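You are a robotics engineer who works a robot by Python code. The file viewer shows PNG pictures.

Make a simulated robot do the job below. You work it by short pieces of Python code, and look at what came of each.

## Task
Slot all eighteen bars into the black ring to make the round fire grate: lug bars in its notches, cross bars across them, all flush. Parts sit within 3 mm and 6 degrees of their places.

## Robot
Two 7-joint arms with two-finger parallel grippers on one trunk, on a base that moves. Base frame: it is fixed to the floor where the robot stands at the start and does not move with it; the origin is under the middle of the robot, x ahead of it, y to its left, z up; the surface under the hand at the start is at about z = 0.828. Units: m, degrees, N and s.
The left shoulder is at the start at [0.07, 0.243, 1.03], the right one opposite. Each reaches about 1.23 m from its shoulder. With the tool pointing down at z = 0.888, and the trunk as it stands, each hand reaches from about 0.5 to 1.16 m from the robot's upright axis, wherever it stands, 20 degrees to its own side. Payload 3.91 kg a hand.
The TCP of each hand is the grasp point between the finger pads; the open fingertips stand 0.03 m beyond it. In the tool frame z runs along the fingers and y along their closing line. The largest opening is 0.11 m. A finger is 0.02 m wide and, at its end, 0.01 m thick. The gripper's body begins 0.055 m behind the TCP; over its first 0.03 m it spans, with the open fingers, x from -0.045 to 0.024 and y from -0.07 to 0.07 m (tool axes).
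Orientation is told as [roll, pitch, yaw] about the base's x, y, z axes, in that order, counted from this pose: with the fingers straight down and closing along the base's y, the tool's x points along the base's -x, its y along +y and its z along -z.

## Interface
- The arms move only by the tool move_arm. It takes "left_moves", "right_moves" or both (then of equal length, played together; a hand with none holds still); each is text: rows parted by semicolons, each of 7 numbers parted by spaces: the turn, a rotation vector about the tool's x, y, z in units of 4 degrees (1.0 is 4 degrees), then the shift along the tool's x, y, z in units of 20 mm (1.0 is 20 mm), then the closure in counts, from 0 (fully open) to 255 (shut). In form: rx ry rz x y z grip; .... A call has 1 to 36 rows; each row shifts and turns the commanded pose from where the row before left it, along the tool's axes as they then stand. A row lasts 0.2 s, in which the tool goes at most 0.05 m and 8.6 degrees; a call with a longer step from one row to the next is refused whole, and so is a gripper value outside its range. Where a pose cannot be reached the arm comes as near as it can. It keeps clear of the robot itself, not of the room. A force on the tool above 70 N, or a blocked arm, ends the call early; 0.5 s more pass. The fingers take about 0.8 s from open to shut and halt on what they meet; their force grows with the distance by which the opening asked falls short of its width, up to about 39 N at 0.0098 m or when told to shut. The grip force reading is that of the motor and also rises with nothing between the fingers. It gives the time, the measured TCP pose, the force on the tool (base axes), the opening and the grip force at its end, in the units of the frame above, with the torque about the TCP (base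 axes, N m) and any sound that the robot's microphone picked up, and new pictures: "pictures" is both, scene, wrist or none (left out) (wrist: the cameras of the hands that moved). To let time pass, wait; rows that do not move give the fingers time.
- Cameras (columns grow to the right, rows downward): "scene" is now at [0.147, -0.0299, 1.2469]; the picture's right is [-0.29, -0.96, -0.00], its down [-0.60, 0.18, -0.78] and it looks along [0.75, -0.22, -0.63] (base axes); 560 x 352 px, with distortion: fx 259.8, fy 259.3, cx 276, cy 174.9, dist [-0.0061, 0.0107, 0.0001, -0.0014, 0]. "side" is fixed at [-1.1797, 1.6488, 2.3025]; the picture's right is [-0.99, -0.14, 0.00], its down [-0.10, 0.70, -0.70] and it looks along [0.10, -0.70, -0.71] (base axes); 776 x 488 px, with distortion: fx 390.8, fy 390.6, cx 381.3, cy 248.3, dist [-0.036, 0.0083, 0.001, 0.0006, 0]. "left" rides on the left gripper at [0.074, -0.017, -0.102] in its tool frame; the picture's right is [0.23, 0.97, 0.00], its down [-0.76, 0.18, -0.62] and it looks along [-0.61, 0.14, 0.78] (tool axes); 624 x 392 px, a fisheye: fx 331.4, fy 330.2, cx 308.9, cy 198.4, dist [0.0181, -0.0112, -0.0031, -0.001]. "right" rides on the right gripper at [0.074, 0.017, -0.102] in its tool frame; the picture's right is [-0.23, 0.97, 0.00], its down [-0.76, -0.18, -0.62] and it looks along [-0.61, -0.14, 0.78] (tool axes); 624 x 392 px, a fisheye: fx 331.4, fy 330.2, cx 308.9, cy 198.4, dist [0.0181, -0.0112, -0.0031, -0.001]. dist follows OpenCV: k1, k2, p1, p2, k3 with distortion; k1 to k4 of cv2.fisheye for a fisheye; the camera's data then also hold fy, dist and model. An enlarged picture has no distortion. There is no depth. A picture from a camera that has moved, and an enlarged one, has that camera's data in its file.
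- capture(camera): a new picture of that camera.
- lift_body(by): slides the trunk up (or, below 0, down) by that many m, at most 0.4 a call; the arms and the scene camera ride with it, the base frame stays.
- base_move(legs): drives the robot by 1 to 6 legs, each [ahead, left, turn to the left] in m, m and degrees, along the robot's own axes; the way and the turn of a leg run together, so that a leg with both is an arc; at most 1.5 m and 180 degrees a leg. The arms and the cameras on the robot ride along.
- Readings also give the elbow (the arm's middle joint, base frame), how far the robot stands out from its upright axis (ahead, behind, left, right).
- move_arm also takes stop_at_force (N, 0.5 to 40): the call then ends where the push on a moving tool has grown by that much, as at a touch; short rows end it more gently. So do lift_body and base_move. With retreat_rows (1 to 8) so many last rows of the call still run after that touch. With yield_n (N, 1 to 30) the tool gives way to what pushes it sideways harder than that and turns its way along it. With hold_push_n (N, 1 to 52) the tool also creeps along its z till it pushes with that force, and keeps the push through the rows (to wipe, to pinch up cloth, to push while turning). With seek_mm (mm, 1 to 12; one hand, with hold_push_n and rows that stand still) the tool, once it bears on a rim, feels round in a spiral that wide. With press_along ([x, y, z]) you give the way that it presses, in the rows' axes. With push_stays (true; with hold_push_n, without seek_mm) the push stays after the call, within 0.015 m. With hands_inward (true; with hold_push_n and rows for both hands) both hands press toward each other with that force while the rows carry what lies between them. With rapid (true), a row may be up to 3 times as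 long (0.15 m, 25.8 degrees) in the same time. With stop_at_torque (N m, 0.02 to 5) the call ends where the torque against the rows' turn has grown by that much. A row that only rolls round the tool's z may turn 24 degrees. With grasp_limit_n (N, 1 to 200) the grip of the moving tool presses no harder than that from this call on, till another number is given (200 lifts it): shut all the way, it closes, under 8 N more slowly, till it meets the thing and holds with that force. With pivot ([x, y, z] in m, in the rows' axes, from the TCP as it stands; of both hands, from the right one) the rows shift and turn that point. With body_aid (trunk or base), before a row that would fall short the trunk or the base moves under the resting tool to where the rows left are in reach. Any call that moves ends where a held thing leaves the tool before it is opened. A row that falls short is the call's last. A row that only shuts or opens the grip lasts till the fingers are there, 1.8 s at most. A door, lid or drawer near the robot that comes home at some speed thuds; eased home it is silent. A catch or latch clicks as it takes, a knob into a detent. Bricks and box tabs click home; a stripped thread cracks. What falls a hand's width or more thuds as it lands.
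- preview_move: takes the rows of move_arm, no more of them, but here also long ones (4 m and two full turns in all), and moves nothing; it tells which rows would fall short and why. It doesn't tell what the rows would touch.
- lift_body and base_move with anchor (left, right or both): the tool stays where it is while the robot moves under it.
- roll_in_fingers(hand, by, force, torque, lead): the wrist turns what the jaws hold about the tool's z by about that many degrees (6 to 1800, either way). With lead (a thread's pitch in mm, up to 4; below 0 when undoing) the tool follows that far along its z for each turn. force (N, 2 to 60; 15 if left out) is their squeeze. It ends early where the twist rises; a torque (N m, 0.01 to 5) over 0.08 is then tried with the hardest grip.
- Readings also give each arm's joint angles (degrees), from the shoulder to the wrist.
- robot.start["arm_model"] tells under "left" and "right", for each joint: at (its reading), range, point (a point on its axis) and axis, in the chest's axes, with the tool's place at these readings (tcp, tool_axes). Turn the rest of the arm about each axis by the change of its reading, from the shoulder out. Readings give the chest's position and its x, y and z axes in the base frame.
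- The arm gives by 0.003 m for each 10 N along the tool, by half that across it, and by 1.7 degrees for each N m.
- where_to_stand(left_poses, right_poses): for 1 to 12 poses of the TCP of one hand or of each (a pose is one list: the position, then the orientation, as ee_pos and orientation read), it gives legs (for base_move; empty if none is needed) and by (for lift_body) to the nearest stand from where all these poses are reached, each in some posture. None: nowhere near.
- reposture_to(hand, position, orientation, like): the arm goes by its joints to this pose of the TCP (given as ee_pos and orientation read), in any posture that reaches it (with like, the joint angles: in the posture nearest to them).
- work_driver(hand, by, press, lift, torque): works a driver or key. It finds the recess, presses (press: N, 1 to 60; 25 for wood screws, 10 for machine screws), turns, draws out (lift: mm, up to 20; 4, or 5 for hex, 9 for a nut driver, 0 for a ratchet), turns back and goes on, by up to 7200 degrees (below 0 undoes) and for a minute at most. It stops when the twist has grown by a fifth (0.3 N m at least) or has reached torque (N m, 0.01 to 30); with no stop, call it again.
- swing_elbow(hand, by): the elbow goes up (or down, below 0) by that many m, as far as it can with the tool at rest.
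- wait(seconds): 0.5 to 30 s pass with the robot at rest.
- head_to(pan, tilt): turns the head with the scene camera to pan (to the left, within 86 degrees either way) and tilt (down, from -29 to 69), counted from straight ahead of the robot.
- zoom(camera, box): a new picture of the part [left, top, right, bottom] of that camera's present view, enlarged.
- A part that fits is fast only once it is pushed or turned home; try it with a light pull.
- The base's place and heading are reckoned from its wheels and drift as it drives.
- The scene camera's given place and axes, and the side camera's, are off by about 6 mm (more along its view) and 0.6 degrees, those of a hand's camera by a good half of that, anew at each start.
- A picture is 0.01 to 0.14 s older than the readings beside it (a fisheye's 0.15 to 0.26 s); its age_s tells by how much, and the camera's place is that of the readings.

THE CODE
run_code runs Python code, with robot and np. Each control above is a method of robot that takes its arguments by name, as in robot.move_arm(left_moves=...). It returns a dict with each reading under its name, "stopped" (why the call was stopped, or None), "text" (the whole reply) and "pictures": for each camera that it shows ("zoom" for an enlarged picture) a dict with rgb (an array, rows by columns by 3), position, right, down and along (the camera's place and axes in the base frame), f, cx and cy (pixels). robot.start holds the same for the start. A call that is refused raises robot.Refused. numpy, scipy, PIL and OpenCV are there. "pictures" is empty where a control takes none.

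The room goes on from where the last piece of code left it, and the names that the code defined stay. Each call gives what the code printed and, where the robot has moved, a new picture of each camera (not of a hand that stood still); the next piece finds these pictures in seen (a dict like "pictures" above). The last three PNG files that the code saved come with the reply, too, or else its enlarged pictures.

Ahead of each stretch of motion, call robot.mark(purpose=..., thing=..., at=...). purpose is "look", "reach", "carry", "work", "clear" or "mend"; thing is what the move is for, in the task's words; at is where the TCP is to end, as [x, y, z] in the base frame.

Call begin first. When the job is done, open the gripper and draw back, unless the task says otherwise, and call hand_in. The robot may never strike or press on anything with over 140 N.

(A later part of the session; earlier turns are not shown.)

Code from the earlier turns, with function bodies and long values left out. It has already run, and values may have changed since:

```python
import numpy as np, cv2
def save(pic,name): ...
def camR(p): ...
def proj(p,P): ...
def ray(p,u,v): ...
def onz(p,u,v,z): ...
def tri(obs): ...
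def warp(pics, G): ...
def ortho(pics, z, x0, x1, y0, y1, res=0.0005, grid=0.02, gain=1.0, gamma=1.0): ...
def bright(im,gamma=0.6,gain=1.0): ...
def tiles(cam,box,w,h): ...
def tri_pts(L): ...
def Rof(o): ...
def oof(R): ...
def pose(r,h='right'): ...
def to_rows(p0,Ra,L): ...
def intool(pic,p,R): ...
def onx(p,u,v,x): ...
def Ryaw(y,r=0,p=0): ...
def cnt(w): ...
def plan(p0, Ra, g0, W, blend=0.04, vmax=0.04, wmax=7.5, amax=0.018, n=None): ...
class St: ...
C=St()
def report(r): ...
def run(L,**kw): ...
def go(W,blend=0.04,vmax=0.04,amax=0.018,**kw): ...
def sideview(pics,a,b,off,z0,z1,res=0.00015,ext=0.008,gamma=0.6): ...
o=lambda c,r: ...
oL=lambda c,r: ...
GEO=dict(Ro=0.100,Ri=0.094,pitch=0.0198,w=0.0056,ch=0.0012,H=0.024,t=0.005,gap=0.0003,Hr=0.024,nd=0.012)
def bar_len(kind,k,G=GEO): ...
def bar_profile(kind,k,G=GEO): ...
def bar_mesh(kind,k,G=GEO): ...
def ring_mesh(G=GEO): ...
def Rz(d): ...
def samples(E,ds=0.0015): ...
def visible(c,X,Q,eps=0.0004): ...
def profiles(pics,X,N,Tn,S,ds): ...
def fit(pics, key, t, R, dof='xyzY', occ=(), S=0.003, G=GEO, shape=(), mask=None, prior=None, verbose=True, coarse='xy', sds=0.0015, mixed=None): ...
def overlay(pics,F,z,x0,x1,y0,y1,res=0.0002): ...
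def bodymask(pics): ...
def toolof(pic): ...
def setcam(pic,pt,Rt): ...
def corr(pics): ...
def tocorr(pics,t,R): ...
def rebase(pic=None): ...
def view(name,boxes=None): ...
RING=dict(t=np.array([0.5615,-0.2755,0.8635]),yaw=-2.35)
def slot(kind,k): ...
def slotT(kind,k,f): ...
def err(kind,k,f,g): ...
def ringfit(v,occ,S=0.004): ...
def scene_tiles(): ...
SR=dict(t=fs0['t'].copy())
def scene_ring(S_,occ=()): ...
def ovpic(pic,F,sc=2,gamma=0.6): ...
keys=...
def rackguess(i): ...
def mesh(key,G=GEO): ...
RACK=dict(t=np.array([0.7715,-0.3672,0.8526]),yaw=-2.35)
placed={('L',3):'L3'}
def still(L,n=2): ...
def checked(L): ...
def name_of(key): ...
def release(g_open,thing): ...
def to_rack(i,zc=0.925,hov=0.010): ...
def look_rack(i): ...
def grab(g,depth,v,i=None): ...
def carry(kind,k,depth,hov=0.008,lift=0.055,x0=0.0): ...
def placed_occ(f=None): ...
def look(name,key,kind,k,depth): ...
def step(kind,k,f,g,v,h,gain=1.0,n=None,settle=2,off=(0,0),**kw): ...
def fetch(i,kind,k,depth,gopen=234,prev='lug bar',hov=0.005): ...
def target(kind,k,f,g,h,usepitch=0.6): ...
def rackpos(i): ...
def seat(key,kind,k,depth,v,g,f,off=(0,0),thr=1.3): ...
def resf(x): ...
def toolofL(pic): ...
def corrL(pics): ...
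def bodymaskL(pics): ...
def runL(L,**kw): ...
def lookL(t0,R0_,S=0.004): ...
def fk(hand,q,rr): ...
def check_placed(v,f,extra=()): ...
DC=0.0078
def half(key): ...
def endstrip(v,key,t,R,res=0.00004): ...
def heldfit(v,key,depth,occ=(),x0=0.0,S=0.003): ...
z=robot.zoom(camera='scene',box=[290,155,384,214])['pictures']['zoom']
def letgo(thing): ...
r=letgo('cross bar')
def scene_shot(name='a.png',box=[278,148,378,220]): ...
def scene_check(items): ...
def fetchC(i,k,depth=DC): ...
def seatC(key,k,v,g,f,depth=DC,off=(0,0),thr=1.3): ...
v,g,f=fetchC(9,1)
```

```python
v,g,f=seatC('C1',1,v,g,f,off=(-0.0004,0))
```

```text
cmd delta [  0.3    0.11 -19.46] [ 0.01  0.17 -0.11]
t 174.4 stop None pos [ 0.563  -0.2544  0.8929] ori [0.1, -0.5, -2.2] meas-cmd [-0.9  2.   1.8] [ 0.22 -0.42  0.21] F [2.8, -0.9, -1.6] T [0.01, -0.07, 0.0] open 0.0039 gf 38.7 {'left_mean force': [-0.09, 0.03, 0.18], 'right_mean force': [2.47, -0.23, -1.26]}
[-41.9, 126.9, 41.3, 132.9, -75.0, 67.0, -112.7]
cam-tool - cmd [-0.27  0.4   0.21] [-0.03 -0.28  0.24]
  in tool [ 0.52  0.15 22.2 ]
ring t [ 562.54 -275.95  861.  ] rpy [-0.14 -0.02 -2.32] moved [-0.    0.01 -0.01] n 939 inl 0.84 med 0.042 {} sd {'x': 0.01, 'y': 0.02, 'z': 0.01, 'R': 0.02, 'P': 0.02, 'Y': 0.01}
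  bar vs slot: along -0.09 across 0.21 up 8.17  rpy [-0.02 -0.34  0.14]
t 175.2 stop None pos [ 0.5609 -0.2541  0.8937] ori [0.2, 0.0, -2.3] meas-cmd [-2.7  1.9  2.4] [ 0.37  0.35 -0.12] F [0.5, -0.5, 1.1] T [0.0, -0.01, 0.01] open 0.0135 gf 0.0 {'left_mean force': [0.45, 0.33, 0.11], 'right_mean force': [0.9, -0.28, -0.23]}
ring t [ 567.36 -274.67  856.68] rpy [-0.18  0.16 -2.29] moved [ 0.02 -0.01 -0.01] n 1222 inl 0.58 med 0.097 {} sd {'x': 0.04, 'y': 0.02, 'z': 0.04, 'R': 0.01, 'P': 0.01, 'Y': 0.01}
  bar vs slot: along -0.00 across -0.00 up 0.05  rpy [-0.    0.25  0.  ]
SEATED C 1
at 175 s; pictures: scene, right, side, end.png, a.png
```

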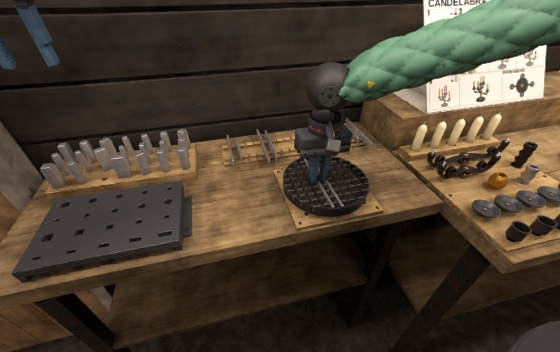

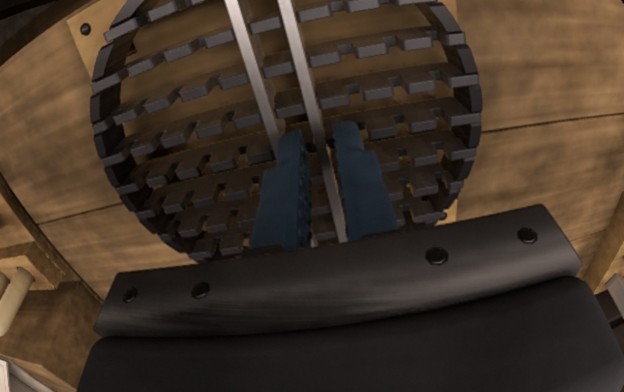

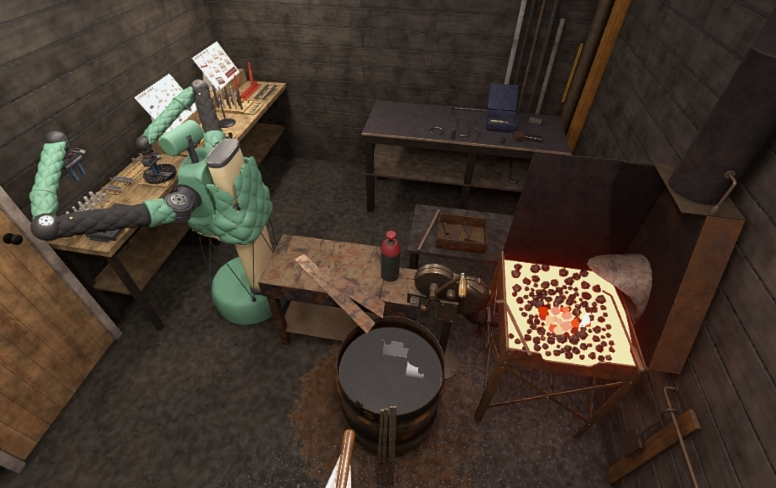

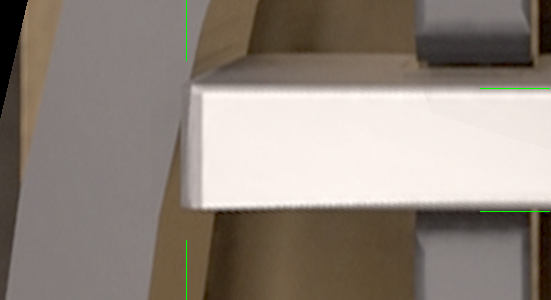

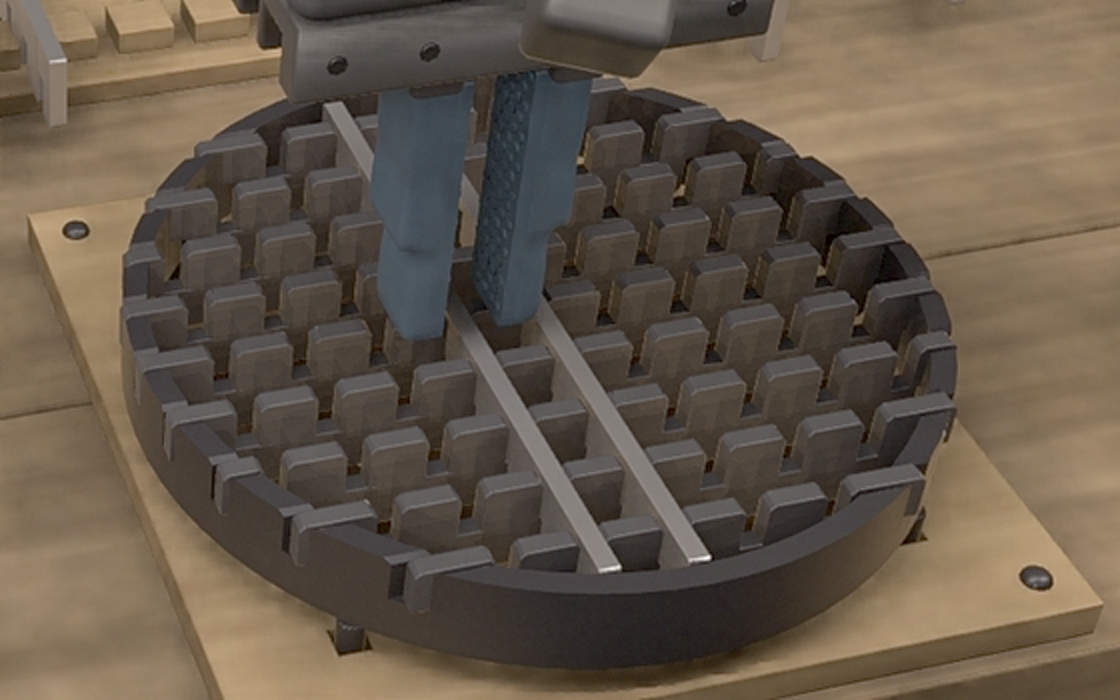

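```python
v,g,f=fetchC(15,-1)
v,g,f=seatC('C1',-1,v,g,f,off=(0.0001,0))
```

```text
t 177.9 stop None pos [ 0.7702 -0.4162  0.8921] ori [0.3, -0.3, -2.7] meas-cmd [-0.3 -0.2 -0.4] [ 0.29 -0.31 -0.35] F [0.8, 0.2, 0.9] T [-0.03, 0.0, -0.04] open 0.0135 gf 0.1 {'left_mean force': [-0.07, -0.3, 0.39], 'right_mean force': [-0.43, 0.14, 0.01]}
13 [-50.0, 126.3, 41.3, 101.9, -70.4, 71.4, -142.1]
cam-tool - cmd [ 1.01 -1.01 -0.12] [ 0.09 -0.09 -0.41]
C1 t [ 771.32 -416.08  852.5 ] rpy [ 0.    0.   -2.41] moved [ 0.41 -0.02  0.  ] n 333 inl 0.88 med 0.041 {} sd {'x': 0.07, 'y': 0.01, 'Y': 0.01}
  vs rack model [ 0.78 -0.12  0.  ]  bar - tool [ -0.23   0.89 -39.88]
t 180.1 stop None pos [ 0.7689 -0.4144  0.8759] ori [0.3, -0.1, -2.2] meas-cmd [-2.4  1.7  1.2] [ 0.3  -0.11  0.21] F [0.2, -0.1, 0.8] T [-0.01, 0.02, -0.04] open 0.0042 gf 38.5 {}
t 183.0 stop None pos [ 0.5608 -0.2941  0.9131] ori [0.2, -0.4, -2.2] meas-cmd [-2.4  0.7 -0.2] [ 0.18 -0.41  0.15] F [0.6, 0.2, -1.3] T [-0.01, 0.01, 0.01] open 0.0042 gf 38.4 {'left_mean force': [0.01, 0.06, -0.22], 'right_mean force': [-0.33, -0.16, -1.44]}
14 [-38.3, 121.7, 40.0, 132.3, -73.9, 71.4, -117.7]
cam-tool - cmd [-1.1  -0.98 -2.31] [-0.02 -0.13  0.06]
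  in tool [-0.48  0.15 22.2 ]
ring t [ 562.29 -276.62  860.66] rpy [-0.16  0.05 -2.44] moved [-0. -0. -0.] n 970 inl 0.78 med 0.044 {} sd {'x': 0.01, 'y': 0.02, 'z': 0.01, 'R': 0.02, 'P': 0.02, 'Y': 0.01}
  bar vs slot: along 1.12 across 0.73 up 28.06  rpy [ 0.14 -0.18  0.14]
cmd delta [ -0.7   -0.48 -20.45] [-0.09  0.13 -0.1 ]
t 184.8 stop None pos [ 0.5609 -0.2941  0.8927] ori [-0.3, 0.1, -2.2] meas-cmd [-0.5  2.2  2.2] [-0.18  0.11  0.19] F [-3.9, -0.5, -0.7] T [0.0, 0.11, -0.02] open 0.0042 gf 39.2 {'left_mean force': [0.04, -0.3, -0.14], 'right_mean force': [-2.33, 0.33, 0.42]}
[-39.8, 122.3, 38.9, 132.5, -75.5, 70.0, -117.1]
cam-tool - cmd [1.99 1.   0.76] [-0.29  0.29  0.18]
  in tool [-0.48  0.15 22.2 ]
ring t [ 563.84 -275.88  858.71] rpy [-0.14  0.26 -2.36] moved [-0.01  0.01 -0.  ] n 890 inl 0.85 med 0.041 {} sd {'x': 0.01, 'y': 0.02, 'z': 0.01, 'R': 0.02, 'P': 0.02, 'Y': 0.01}
  bar vs slot: along 0.66 across 0.40 up 10.32  rpy [-0.28  0.01  0.15]
at 185 s; pictures: scene, right, side, end.png, a.png
```

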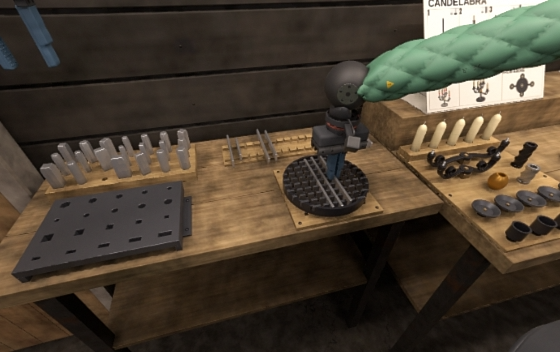

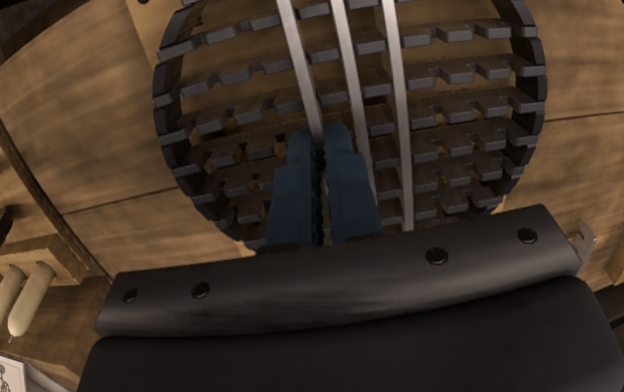

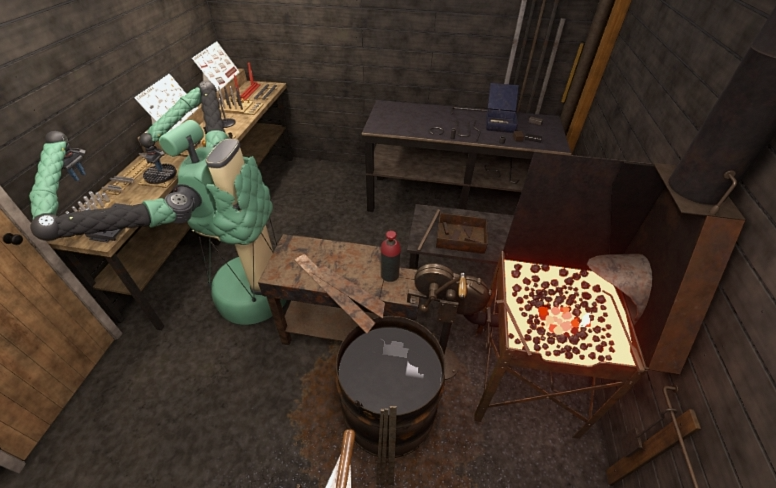

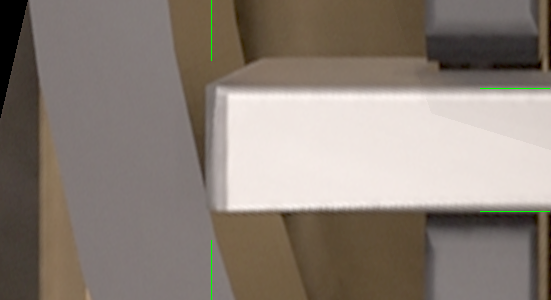

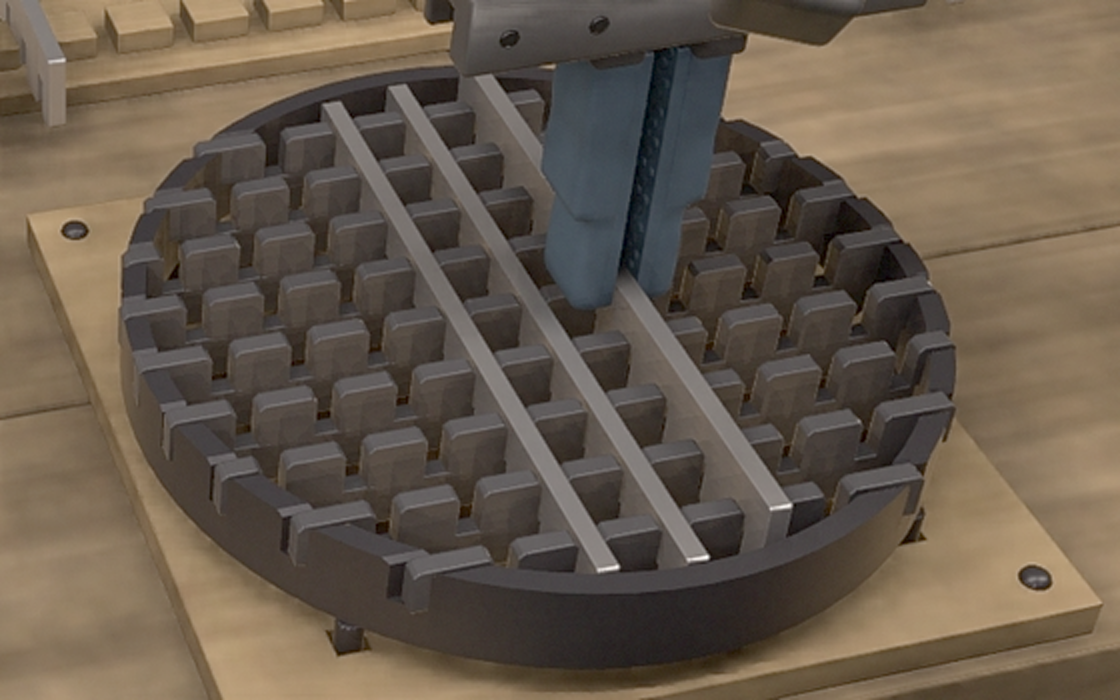

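```python
def finishC(key,k,v,g,f,depth=DC):
    r=step('C',k,f,g,v,depth+0.0002,gain=0.7,n=2,stop_at_force=10); v,g,f=look('d',key,'C',k,depth)
    if r['stopped'] is None and v['err'][0][2]<depth*1000+1.8:
        letgo('cross bar'); S_,fs,o_=scene_check({('C',k):key}); e,a,_=o_[('C',k)]
        if abs(e[2])<1.2 and abs(a[1])<0.7: placed[('C',k)]=key; print('SEATED C',k)
    scene_shot(); return v,g,f
robot.mark(purpose='carry',thing='cross bar',at=(slot('C',-1)[0]+[0,0,0.03]).round(4).tolist())
v,g,f=finishC('C1',-1,v,g,f)
```

```text
cmd delta [-0.49 -0.34 -2.32] [ 0.19 -0.01 -0.1 ]
t 185.8 stop None pos [ 0.5606 -0.2949  0.8917] ori [-0.1, 0.0, -2.2] meas-cmd [-2.3  0.7  2.7] [ 0.11 -0.27  0.12] F [-0.2, -0.5, 3.5] T [0.08, 0.04, 0.0] open 0.0042 gf 39.5 {'left_mean force': [-0.15, 0.04, 0.01], 'right_mean force': [-0.61, -0.02, 3.23]}
[-39.9, 122.2, 38.8, 132.5, -75.8, 69.8, -117.0]
cam-tool - cmd [0.24 0.47 2.31] [-0.1  -0.24  0.08]
  in tool [-0.44  0.15 22.2 ]
ring t [ 563.65 -275.47  861.61] rpy [-0.09 -0.   -2.37] moved [0. 0. 0.] n 944 inl 0.84 med 0.043 {} sd {'x': 0.01, 'y': 0.02, 'z': 0.01, 'R': 0.02, 'P': 0.02, 'Y': 0.01}
  bar vs slot: along 0.73 across 0.17 up 7.43  rpy [-0.22  0.02  0.13]
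t 187.0 stop None pos [ 0.5607 -0.2951  0.8917] ori [-0.1, 0.1, -2.2] meas-cmd [-2.4  0.   0.4] [0.22 0.07 0.04] F [0.3, -0.5, 0.5] T [0.03, 0.04, 0.01] open 0.0135 gf 0.3 {'left_mean force': [0.19, -0.02, -0.04], 'right_mean force': [-0.36, 0.28, 0.57]}
ring t [ 567.36 -274.67  856.74] rpy [-0.16  0.16 -2.29] moved [-0.    0.01  0.  ] n 1154 inl 0.60 med 0.094 {} sd {'x': 0.04, 'y': 0.03, 'z': 0.04, 'R': 0.01, 'P': 0.01, 'Y': 0.01}
  bar vs slot: along 0.00 across 0.00 up -0.64  rpy [-0.    0.36  0.  ]
SEATED C -1
at 187 s; pictures: scene, right, side, end.png, a.png
```

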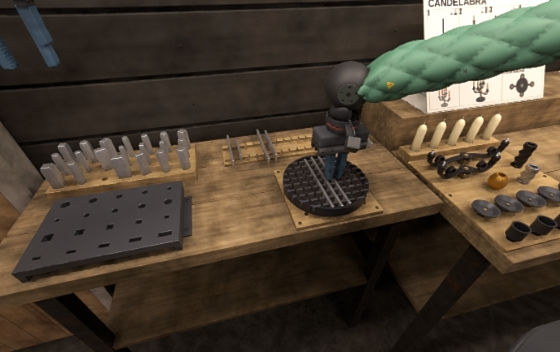

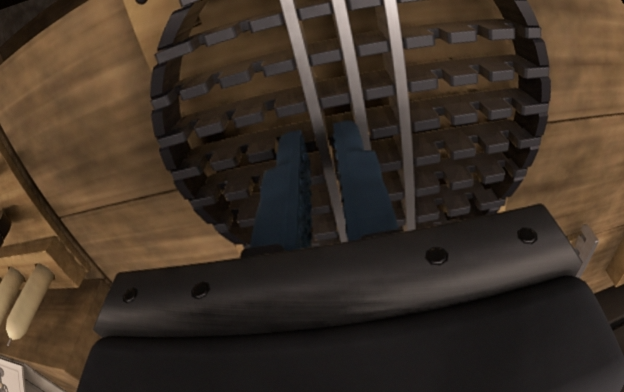

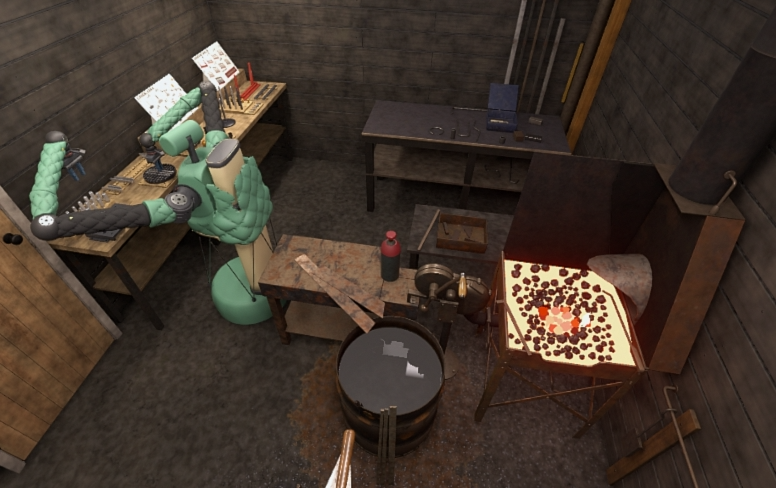

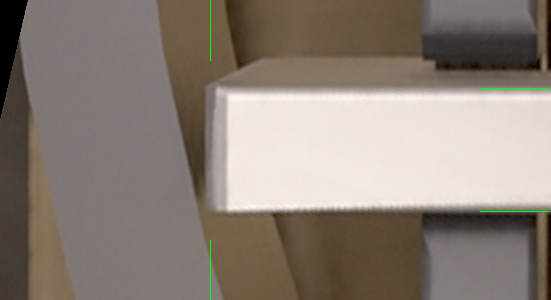

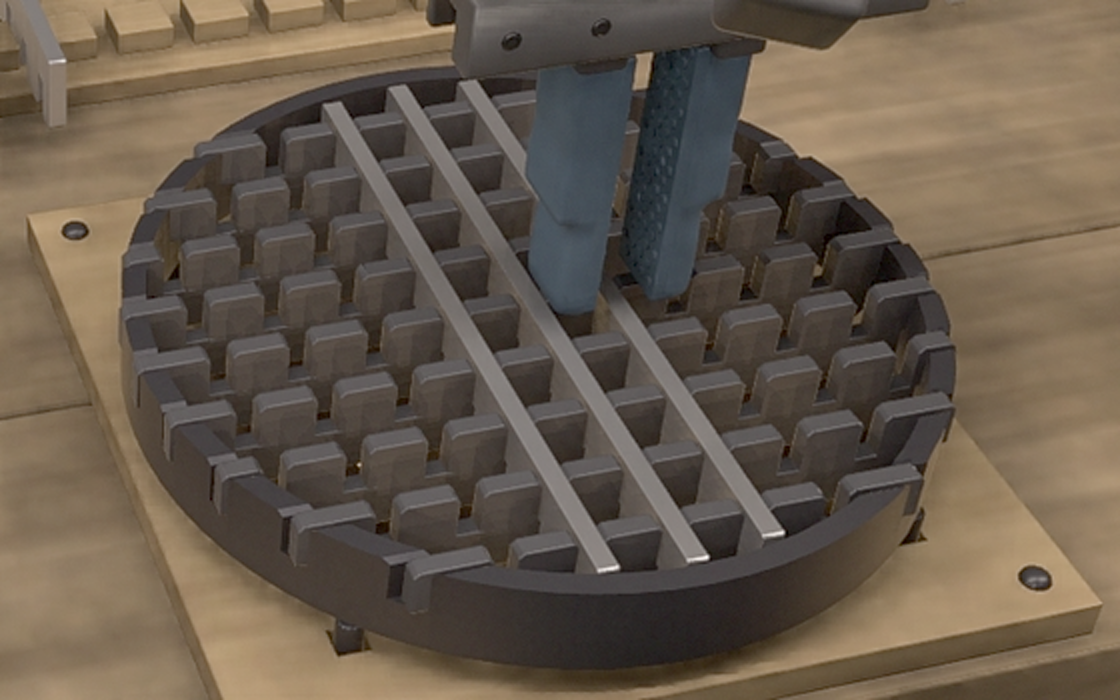

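```python
OFF=(0.0004,0.0002)
v,g,f=fetchC(5,2)
e=v['err'][0]; assert max(abs(e[0]),abs(e[1]))<3.0
r=step('C',2,f,g,v,0.0140,gain=0.8,off=OFF,stop_at_force=8)
v,g,f=look('b','C2','C',2,DC); scene_shot()
```

```text
t 190.3 stop None pos [ 0.7783 -0.1784  0.8935] ori [0.2, -0.1, -2.7] meas-cmd [-2.  -1.2  1. ] [ 0.2  -0.11 -0.35] F [-0.5, 1.1, 0.0] T [0.04, -0.01, 0.01] open 0.0135 gf 0.1 {'left_mean force': [-0.41, -0.23, 0.18], 'right_mean force': [0.14, 0.01, -0.12]}
13 [-55.0, 145.1, 48.5, 103.5, -65.5, 65.8, -124.2]
cam-tool - cmd [-0.29 -1.77  0.62] [-0.08 -0.15 -0.44]
C2 t [ 781.34 -178.01  852.5 ] rpy [ 0.   0.  -2.4] moved [ 0.1  -0.01  0.  ] n 305 inl 0.90 med 0.036 {} sd {'x': 0.09, 'y': 0.01, 'Y': 0.01}
  vs rack model [ 1.   -0.85  0.  ]  bar - tool [  1.29   0.93 -40.62]
t 191.8 stop None pos [ 0.7794 -0.176   0.8745] ori [0.6, -0.2, -2.2] meas-cmd [-1.9  2.  -0.2] [ 0.59 -0.22  0.2 ] F [0.0, 0.5, 0.0] T [0.01, 0.0, -0.02] open 0.0044 gf 38.6 {}
t 195.3 stop None pos [ 0.5642 -0.2359  0.913 ] ori [0.2, -0.2, -2.2] meas-cmd [-1.4 -0.5 -0.3] [ 0.19 -0.21  0.15] F [-0.5, 1.2, -1.5] T [0.02, 0.01, -0.02] open 0.0043 gf 38.7 {'left_mean force': [-0.15, 0.04, 0.09], 'right_mean force': [0.01, -0.22, -1.29]}
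13 [-41.0, 129.5, 42.9, 132.2, -71.8, 67.0, -112.1]
cam-tool - cmd [-0.04 -0.25 -1.75] [-0.02 -0.18  0.1 ]
  in tool [ 0.24  0.15 22.2 ]
ring t [ 562.9  -274.69  861.02] rpy [-0.   -0.05 -2.39] moved [ 0. -0.  0.] n 1019 inl 0.85 med 0.048 {} sd {'x': 0.01, 'y': 0.01, 'z': 0.01, 'R': 0.02, 'P': 0.02, 'Y': 0.01}
  bar vs slot: along 0.91 across -0.37 up 28.31  rpy [-0.01 -0.13  0.13]
cmd delta [ -0.34   0.47 -14.31] [ 0.02  0.1  -0.11]
t 196.7 stop None pos [ 0.5644 -0.2349  0.8976] ori [0.0, -0.2, -2.2] meas-cmd [-0.8  0.3  0.4] [-0.   -0.13  0.16] F [-0.1, 0.3, -0.6] T [0.01, -0.02, 0.04] open 0.0043 gf 39.0 {'left_mean force': [-0.14, -0.09, 0.04], 'right_mean force': [0.16, 0.12, -1.52]}
[-42.0, 129.9, 42.2, 132.4, -73.1, 65.9, -111.5]
cam-tool - cmd [0.09 0.26 0.91] [-0.13  0.08  0.05]
  in tool [ 0.24  0.15 22.2 ]
ring t [ 562.16 -275.04  861.45] rpy [-0.09 -0.05 -2.42] moved [ 0. -0.  0.] n 863 inl 0.81 med 0.042 {} sd {'x': 0.01, 'y': 0.01, 'z': 0.01, 'R': 0.02, 'P': 0.02, 'Y': 0.01}
  bar vs slot: along 1.26 across 0.66 up 14.54  rpy [-0.05  0.05  0.11]
at 197 s; pictures: scene, right, side, end.png, a.png
```

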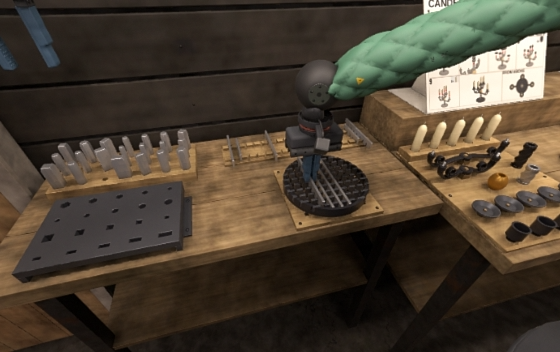

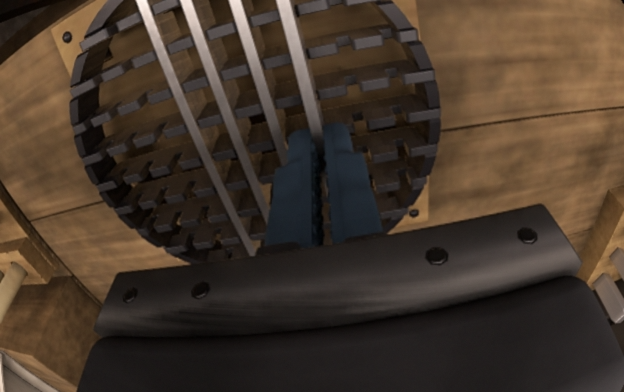

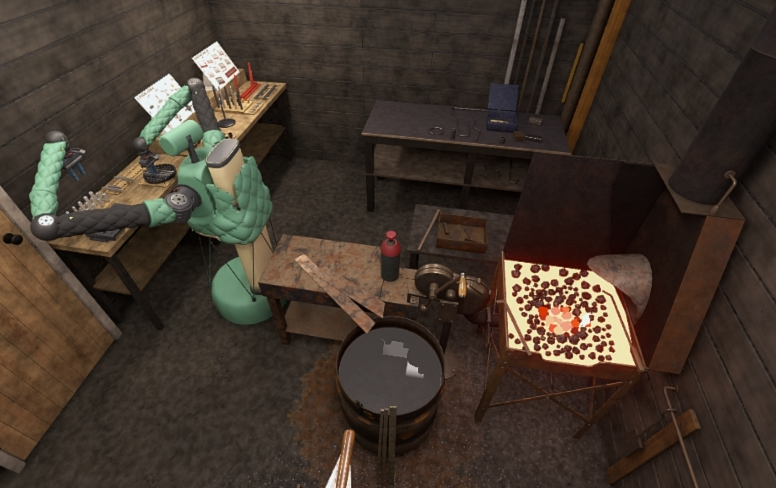

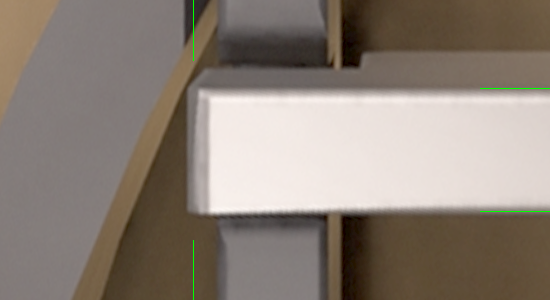

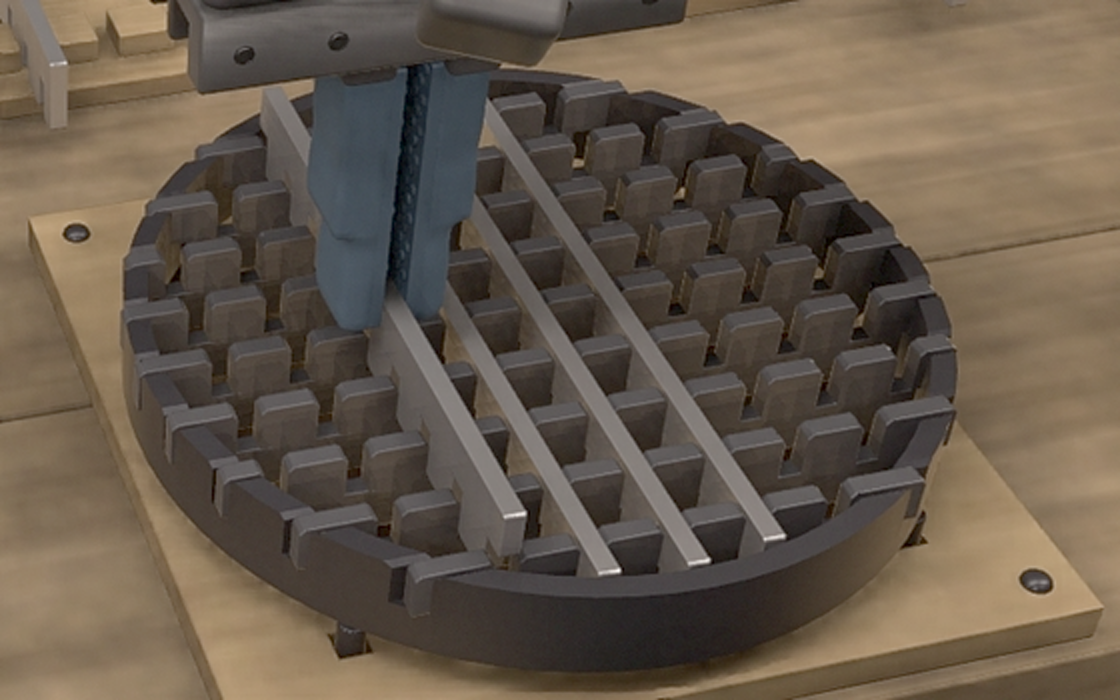

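```python
def finishC(key,k,v,g,f,depth=DC,off=(0.0002,0),gain=1.0,n=4):
    r=step('C',k,f,g,v,depth-0.0001,gain=gain,n=n,off=off,settle=3,stop_at_force=8); v,g,f=look('d',key,'C',k,depth)
    Fm=np.array(r.get('right_mean force',r['right_force']))
    if r['stopped'] is None and v['err'][0][2]<depth*1000+1.5 and np.linalg.norm(Fm)<7:
        letgo('cross bar'); S_,fs,o_=scene_check({('C',k):key}); e,a,_=o_[('C',k)]
        if abs(e[2])<1.2 and abs(a[1])<0.9: placed[('C',k)]=key; print('SEATED C',k)
    scene_shot(); return v,g,f
v,g,f=finishC('C2',2,v,g,f,off=(0.0002,-0.0001))
```

```text
cmd delta [-1.11 -0.74 -6.84] [ 0.04 -0.06 -0.11]
t 198.3 stop None pos [ 0.5628 -0.236   0.8918] ori [0.0, -0.2, -2.2] meas-cmd [-1.4 -0.4  0.5] [ 0.08 -0.15  0.22] F [0.3, 0.1, -1.2] T [-0.02, -0.03, 0.01] open 0.0043 gf 39.3 {'left_mean force': [0.3, -0.09, -0.07], 'right_mean force': [0.2, -0.06, -0.86]}
[-42.4, 129.9, 41.8, 132.7, -73.7, 65.4, -111.2]
cam-tool - cmd [-0.39  0.12  1.65] [-0.11  0.07  0.18]
  in tool [ 0.24  0.15 22.2 ]
ring t [ 561.88 -275.25  862.49] rpy [-0.16  0.   -2.36] moved [ 0. -0.  0.] n 848 inl 0.80 med 0.040 {} sd {'x': 0.01, 'y': 0.01, 'z': 0.01, 'R': 0.02, 'P': 0.02, 'Y': 0.01}
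  bar vs slot: along 0.07 across 0.18 up 8.36  rpy [-0.04  0.01  0.13]
t 199.1 stop None pos [ 0.5626 -0.2365  0.8927] ori [0.0, -0.2, -2.2] meas-cmd [-1.2 -1.  -0.2] [ 0.19 -0.22  0.03] F [-0.9, 0.2, 0.5] T [0.01, -0.01, 0.01] open 0.013 gf 0.1 {'left_mean force': [-0.11, 0.08, 0.09], 'right_mean force': [0.1, 0.31, -0.17]}
ring t [ 567.33 -274.69  856.77] rpy [-0.16  0.14 -2.29] moved [-0.01  0.01  0.01] n 1231 inl 0.55 med 0.093 {} sd {'x': 0.04, 'y': 0.02, 'z': 0.04, 'R': 0.01, 'P': 0.01, 'Y': 0.01}
  bar vs slot: along 0.00 across 0.00 up -0.32  rpy [-0.   -0.19  0.  ]
SEATED C 2
at 199 s; pictures: scene, right, side, end.png, a.png
```

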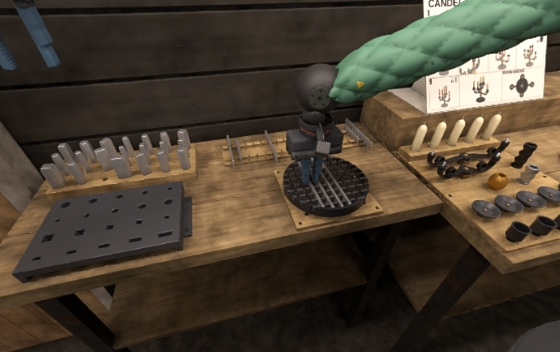

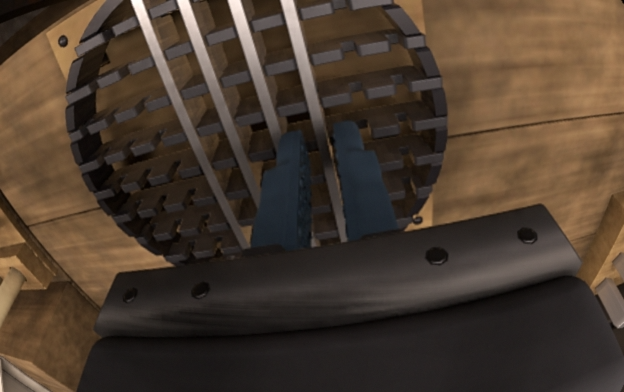

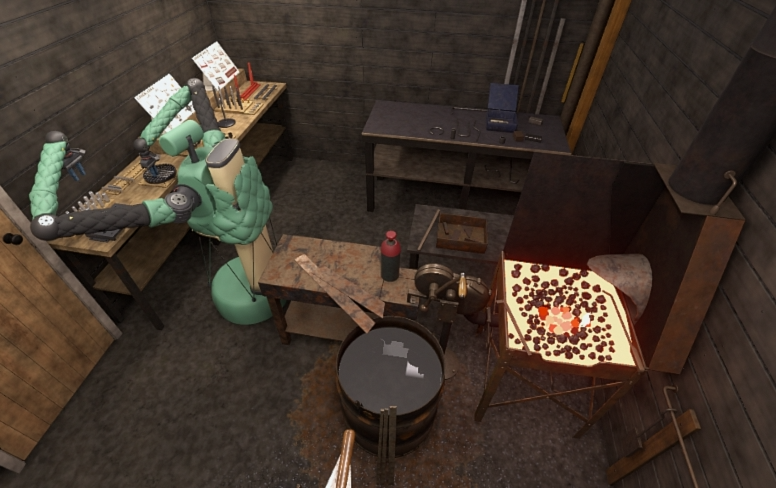

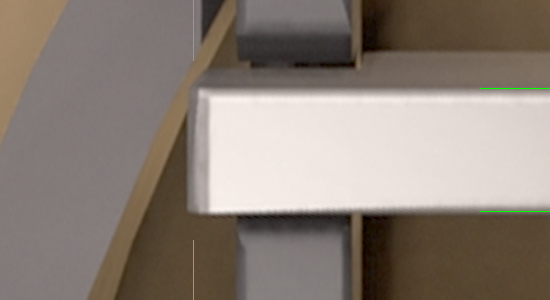

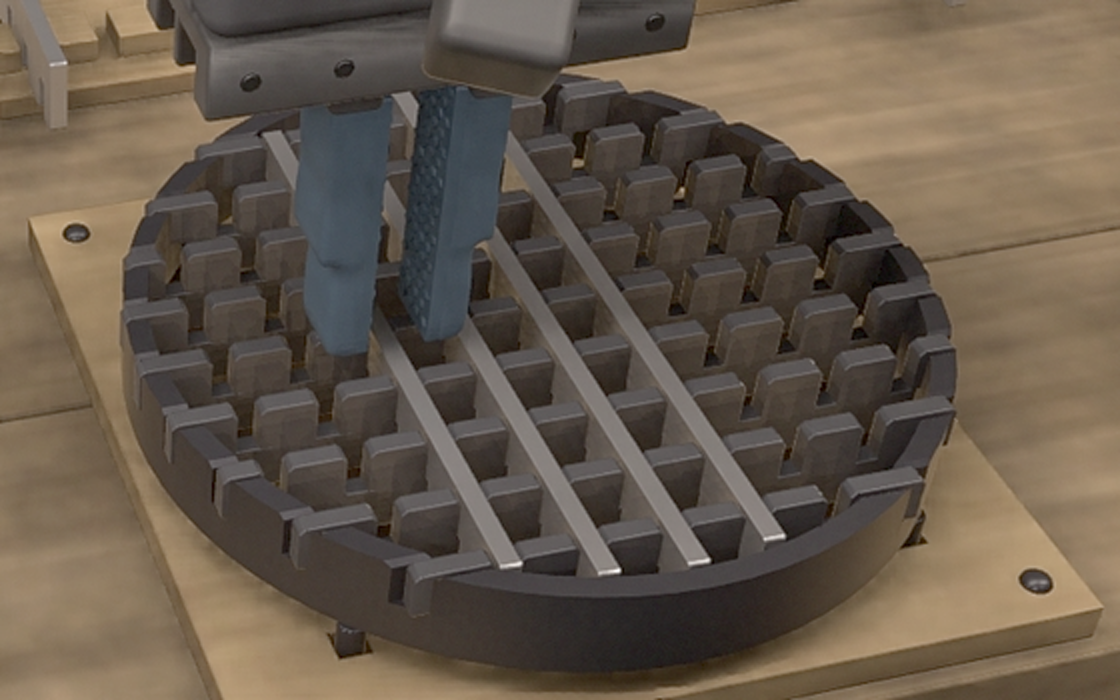

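```python
def slotC(key,k,v,g,f,depth=DC):
    inward=-np.sign(k)*0.0002
    e=v['err'][0]; assert max(abs(e[0]),abs(e[1]))<3.5
    if max(abs(e[0]),abs(e[1]))>1.4 and e[2]>26.0:
        step('C',k,f,g,v,GEO['H']+0.001,gain=0.85,off=(0,inward)); v,g,f=look('a',key,'C',k,depth)
        e=v['err'][0]; assert max(abs(e[0]),abs(e[1]))<1.7
    r=step('C',k,f,g,v,0.0140,gain=0.8,off=(0,inward),stop_at_force=8)
    v,g,f=look('b',key,'C',k,depth); assert r['stopped'] is None and v['err'][0][2]<16.0
    return finishC(key,k,v,g,f,depth=depth,off=(0.0002,inward/2))
v,g,f=fetchC(6,3)
```

```text
t 202.2 stop None pos [ 0.7778 -0.2013  0.8916] ori [-0.1, 0.1, -2.8] meas-cmd [-1.6 -0.3 -0.9] [-0.1   0.1  -0.45] F [-0.8, -0.7, -0.4] T [-0.02, 0.0, 0.03] open 0.013 gf 0.1 {'left_mean force': [-0.06, -0.14, 0.32], 'right_mean force': [-0.02, 0.03, -0.04]}
12 [-54.5, 143.5, 47.4, 103.6, -65.6, 66.3, -126.0]
cam-tool - cmd [ 0.07 -1.19 -0.74] [-0.18  0.32 -0.38]
C3 t [ 779.05 -202.13  852.5 ] rpy [ 0.    0.   -2.32] moved [ 0.65 -0.04  0.  ] n 301 inl 0.88 med 0.047 {} sd {'x': 0.06, 'y': 0.01, 'Y': 0.01}
  vs rack model [-0.31 -1.09  0.  ]  bar - tool [ -0.39   0.1  -39.26]
t 203.7 stop None pos [ 0.7773 -0.2014  0.8757] ori [0.4, -0.4, -2.2] meas-cmd [-1.7  0.7  1. ] [ 0.38 -0.42  0.12] F [-0.2, 1.4, 0.8] T [0.06, -0.01, 0.02] open 0.0042 gf 39.1 {}
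t 206.7 stop None pos [ 0.5661 -0.2183  0.9128] ori [-0.1, -0.1, -2.2] meas-cmd [-0.3 -2.7 -0.5] [-0.1  -0.1   0.15] F [0.9, -0.6, -1.0] T [0.04, 0.02, -0.02] open 0.0042 gf 38.8 {'left_mean force': [-0.08, 0.31, 0.11], 'right_mean force': [0.12, 0.27, -1.06]}
13 [-41.5, 132.0, 43.6, 131.9, -70.7, 66.0, -110.8]
cam-tool - cmd [ 0.45 -1.97 -0.72] [-0.19  0.15  0.08]
  in tool [-0.52  0.15 22.2 ]
ring t [ 562.67 -274.66  861.89] rpy [-0.04  0.05 -2.37] moved [0. 0. 0.] n 800 inl 0.81 med 0.045 {} sd {'x': 0.01, 'y': 0.01, 'z': 0.02, 'R': 0.02, 'P': 0.02, 'Y': 0.01}
  bar vs slot: along 2.29 across -2.17 up 28.52  rpy [-0.15  0.1   0.1 ]
at 207 s; pictures: scene, right, side, end.png
```

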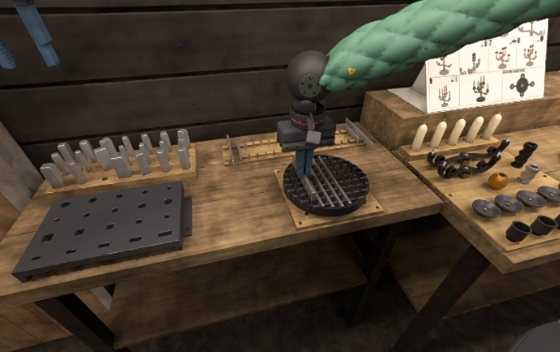

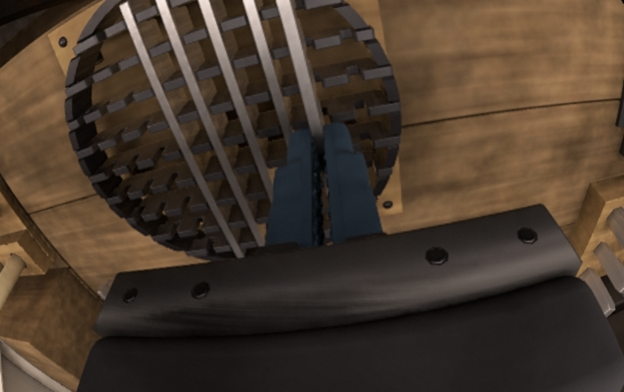

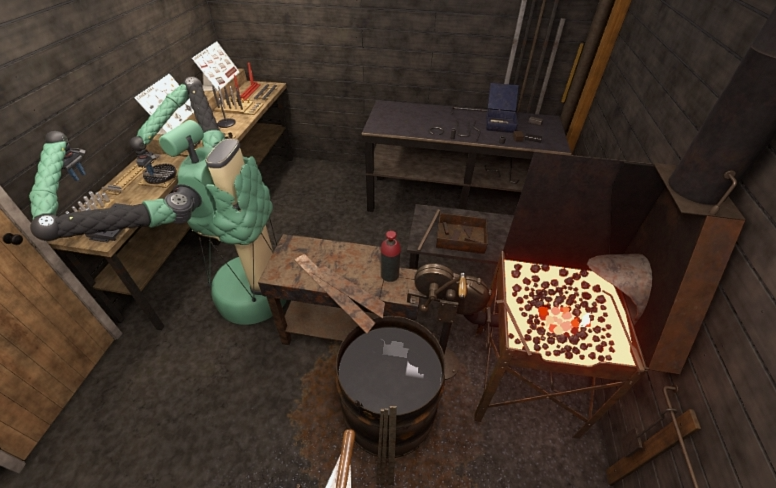

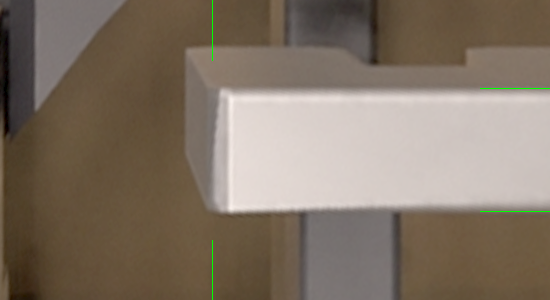

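```python
v,g,f=slotC('C3',3,v,g,f)
```

```text
cmd delta [-1.92  1.71 -3.93] [ 0.13 -0.09 -0.08]
t 207.5 stop None pos [ 0.5637 -0.217   0.9098] ori [-0.1, -0.1, -2.1] meas-cmd [-1.3 -1.2  1.2] [-0.05 -0.16  0.26] F [-1.3, -0.4, -1.3] T [0.02, -0.03, 0.01] open 0.0042 gf 38.8 {'left_mean force': [0.02, 0.09, -0.42], 'right_mean force': [0.2, 0.1, -0.75]}
[-41.6, 132.1, 43.5, 132.2, -71.0, 65.6, -110.4]
cam-tool - cmd [ 0.01 -1.6  -0.61] [-0.16  0.13 -0.02]
  in tool [-0.52  0.15 22.2 ]
ring t [ 561.95 -275.8   860.85] rpy [-0.04  0.06 -2.51] moved [-0. -0.  0.] n 710 inl 0.78 med 0.046 {} sd {'x': 0.01, 'y': 0.01, 'z': 0.02, 'R': 0.02, 'P': 0.02, 'Y': 0.01}
  bar vs slot: along 0.90 across -0.99 up 25.03  rpy [-0.19  0.13  0.13]
cmd delta [ -0.74   0.6  -11.03] [ 0.14 -0.11 -0.11]
t 209.4 stop None pos [ 0.5639 -0.2145  0.8977] ori [0.3, -0.1, -2.2] meas-cmd [-0.3  2.3  0.7] [ 0.37 -0.2   0.28] F [0.0, -2.4, -1.6] T [-0.09, -0.01, 0.04] open 0.0042 gf 38.7 {'left_mean force': [0.14, -0.02, -0.1], 'right_mean force': [0.24, -0.3, -1.07]}
[-42.6, 132.4, 43.0, 132.4, -72.2, 64.3, -109.7]
cam-tool - cmd [ 1.11  3.78 -0.28] [0.2  0.1  0.24]
  in tool [-0.52  0.15 22.2 ]
ring t [ 563.3  -272.76  861.24] rpy [-0.2   0.13 -2.36] moved [ 0.  0. -0.] n 636 inl 0.74 med 0.043 {} sd {'x': 0.01, 'y': 0.01, 'z': 0.02, 'R': 0.02, 'P': 0.03, 'Y': 0.01}
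  bar vs slot: along 0.00 across 0.41 up 13.49  rpy [0.32 0.06 0.12]
cmd delta [ 0.14 -0.41 -5.79] [-0.32 -0.05 -0.12]
t 210.9 stop None pos [ 0.5637 -0.2144  0.8921] ori [0.2, -0.1, -2.6] meas-cmd [-1.8 -0.9  1.2] [ 0.39 -0.24 -0.24] F [-0.3, 0.1, -1.9] T [0.0, 0.02, 0.04] open 0.0042 gf 39.0 {'left_mean force': [0.0, -0.18, -0.29], 'right_mean force': [-0.17, -0.6, -0.73]}
[-42.8, 132.6, 42.6, 132.6, -73.0, 63.9, -109.0]
cam-tool - cmd [ 0.21 -0.62  0.33] [ 0.13 -0.17 -0.27]
  in tool [-0.52  0.15 22.2 ]
ring t [ 563.34 -273.9   861.1 ] rpy [-0.07  0.08 -2.37] moved [-0.  0.  0.] n 575 inl 0.80 med 0.044 {} sd {'x': 0.01, 'y': 0.01, 'z': 0.02, 'R': 0.02, 'P': 0.03, 'Y': 0.01}
  bar vs slot: along 0.40 across 0.49 up 8.04  rpy [ 0.   -0.11 -0.26]
t 211.9 stop None pos [ 0.5653 -0.2157  0.893 ] ori [0.2, -0.1, -2.6] meas-cmd [-0.4 -1.6  1.7] [ 0.26 -0.08  0.03] F [0.7, -0.1, 0.2] T [0.0, 0.01, -0.01] open 0.0131 gf 0.0 {'left_mean force': [0.01, 0.18, -0.06], 'right_mean force': [-0.24, -0.13, -0.27]}
ring t [ 567.44 -274.67  856.63] rpy [-0.18  0.14 -2.28] moved [ 0.01 -0.01 -0.01] n 1197 inl 0.57 med 0.101 {} sd {'x': 0.04, 'y': 0.03, 'z': 0.04, 'R': 0.01, 'P': 0.01, 'Y': 0.01}
  bar vs slot: along 0.00 across 0.00 up -0.65  rpy [-0.   -0.66 -0.  ]
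SEATED C 3
at 212 s; pictures: scene, right, side, end.png, a.png
```

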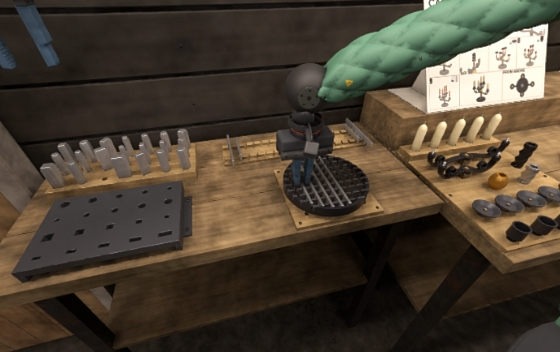

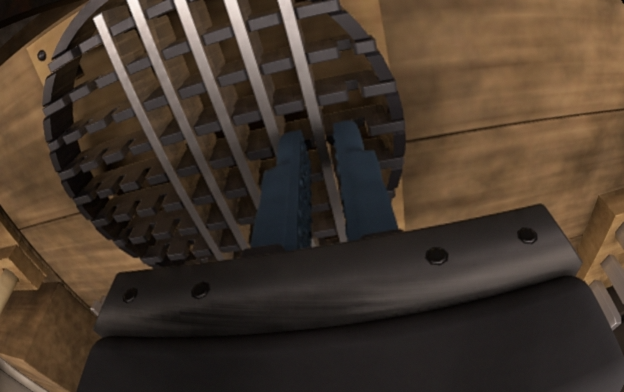

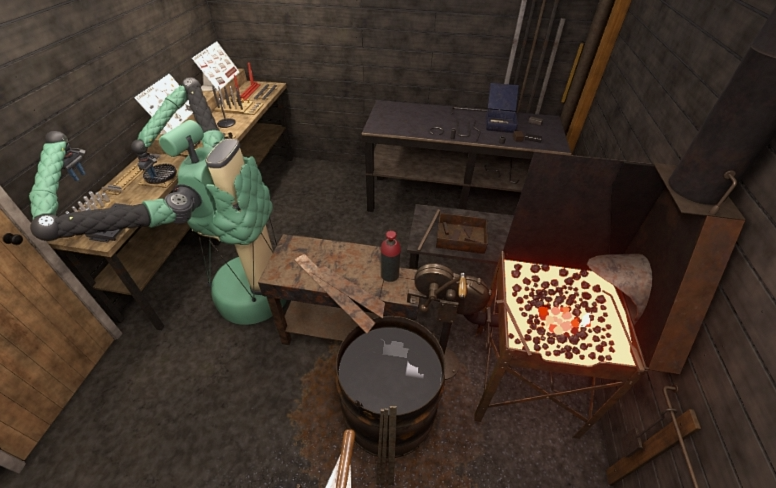

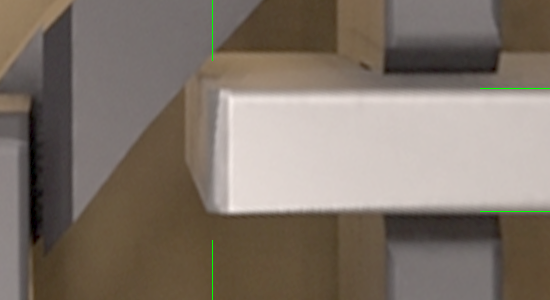

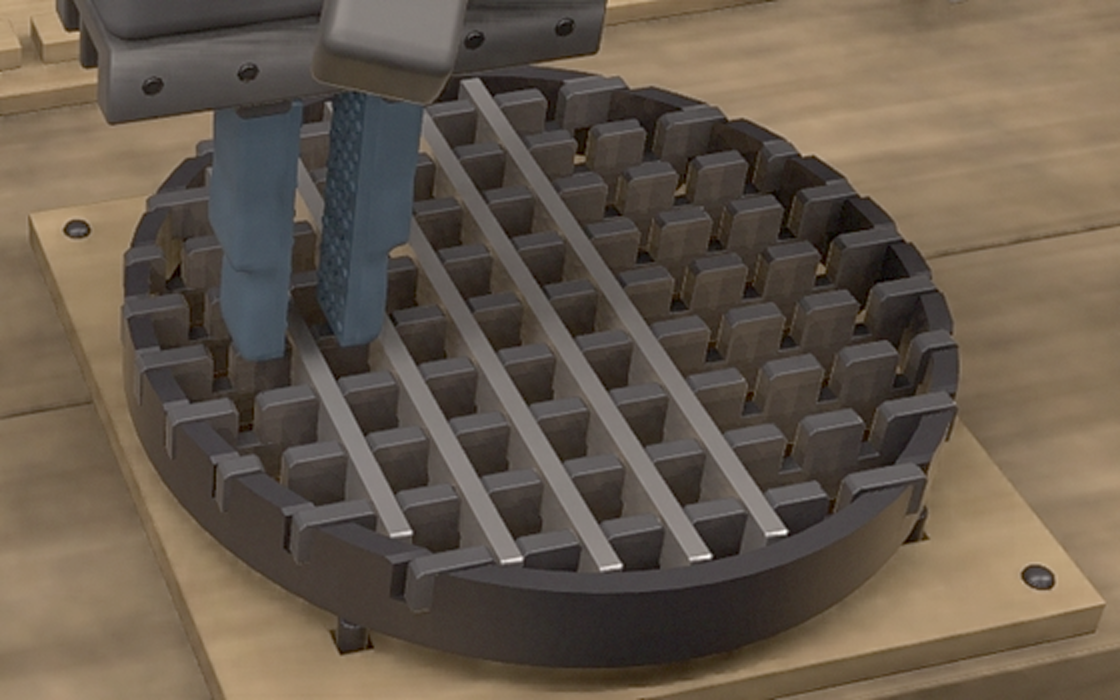

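```python
RING['t']=np.array([0.5630,-0.2748,0.8615])
v,g,f=fetchC(2,4)
```

```text
Traceback (most recent call last):
  File "code77", line 2, in <module>
    v,g,f=fetchC(2,4)
          ~~~~~~^^^^^
  File "code69", line 4, in fetchC
    to_rack(i); v,g=look_rack(i)
    ~~~~~~~^^^
  File "code33", line 21, in to_rack
    L=still(plan(C.p,C.R,C.g,W,blend=[0.02,0.018],vmax=0.038,amax=0.014)); checked(L)
                                                                           ~~~~~~~^^^
  File "code33", line 12, in checked
    pv=robot.preview_move(right_moves=to_rows(C.p,C.R,L))['text']; assert pv=='every row is in reach',pv
                                                                          ^^^^^^^^^^^^^^^^^^^^^^^^^^^
AssertionError: right hand would fall short: row 11 (row 11: joint 1, 2 at its end (1 is at the shoulder); short by 0.006 m and 0.0 degrees; another posture of the arm reaches the last pose; with body_aid the robot looks for a place from which the rows are in reach)
at 212 s; pictures: scene, side
```

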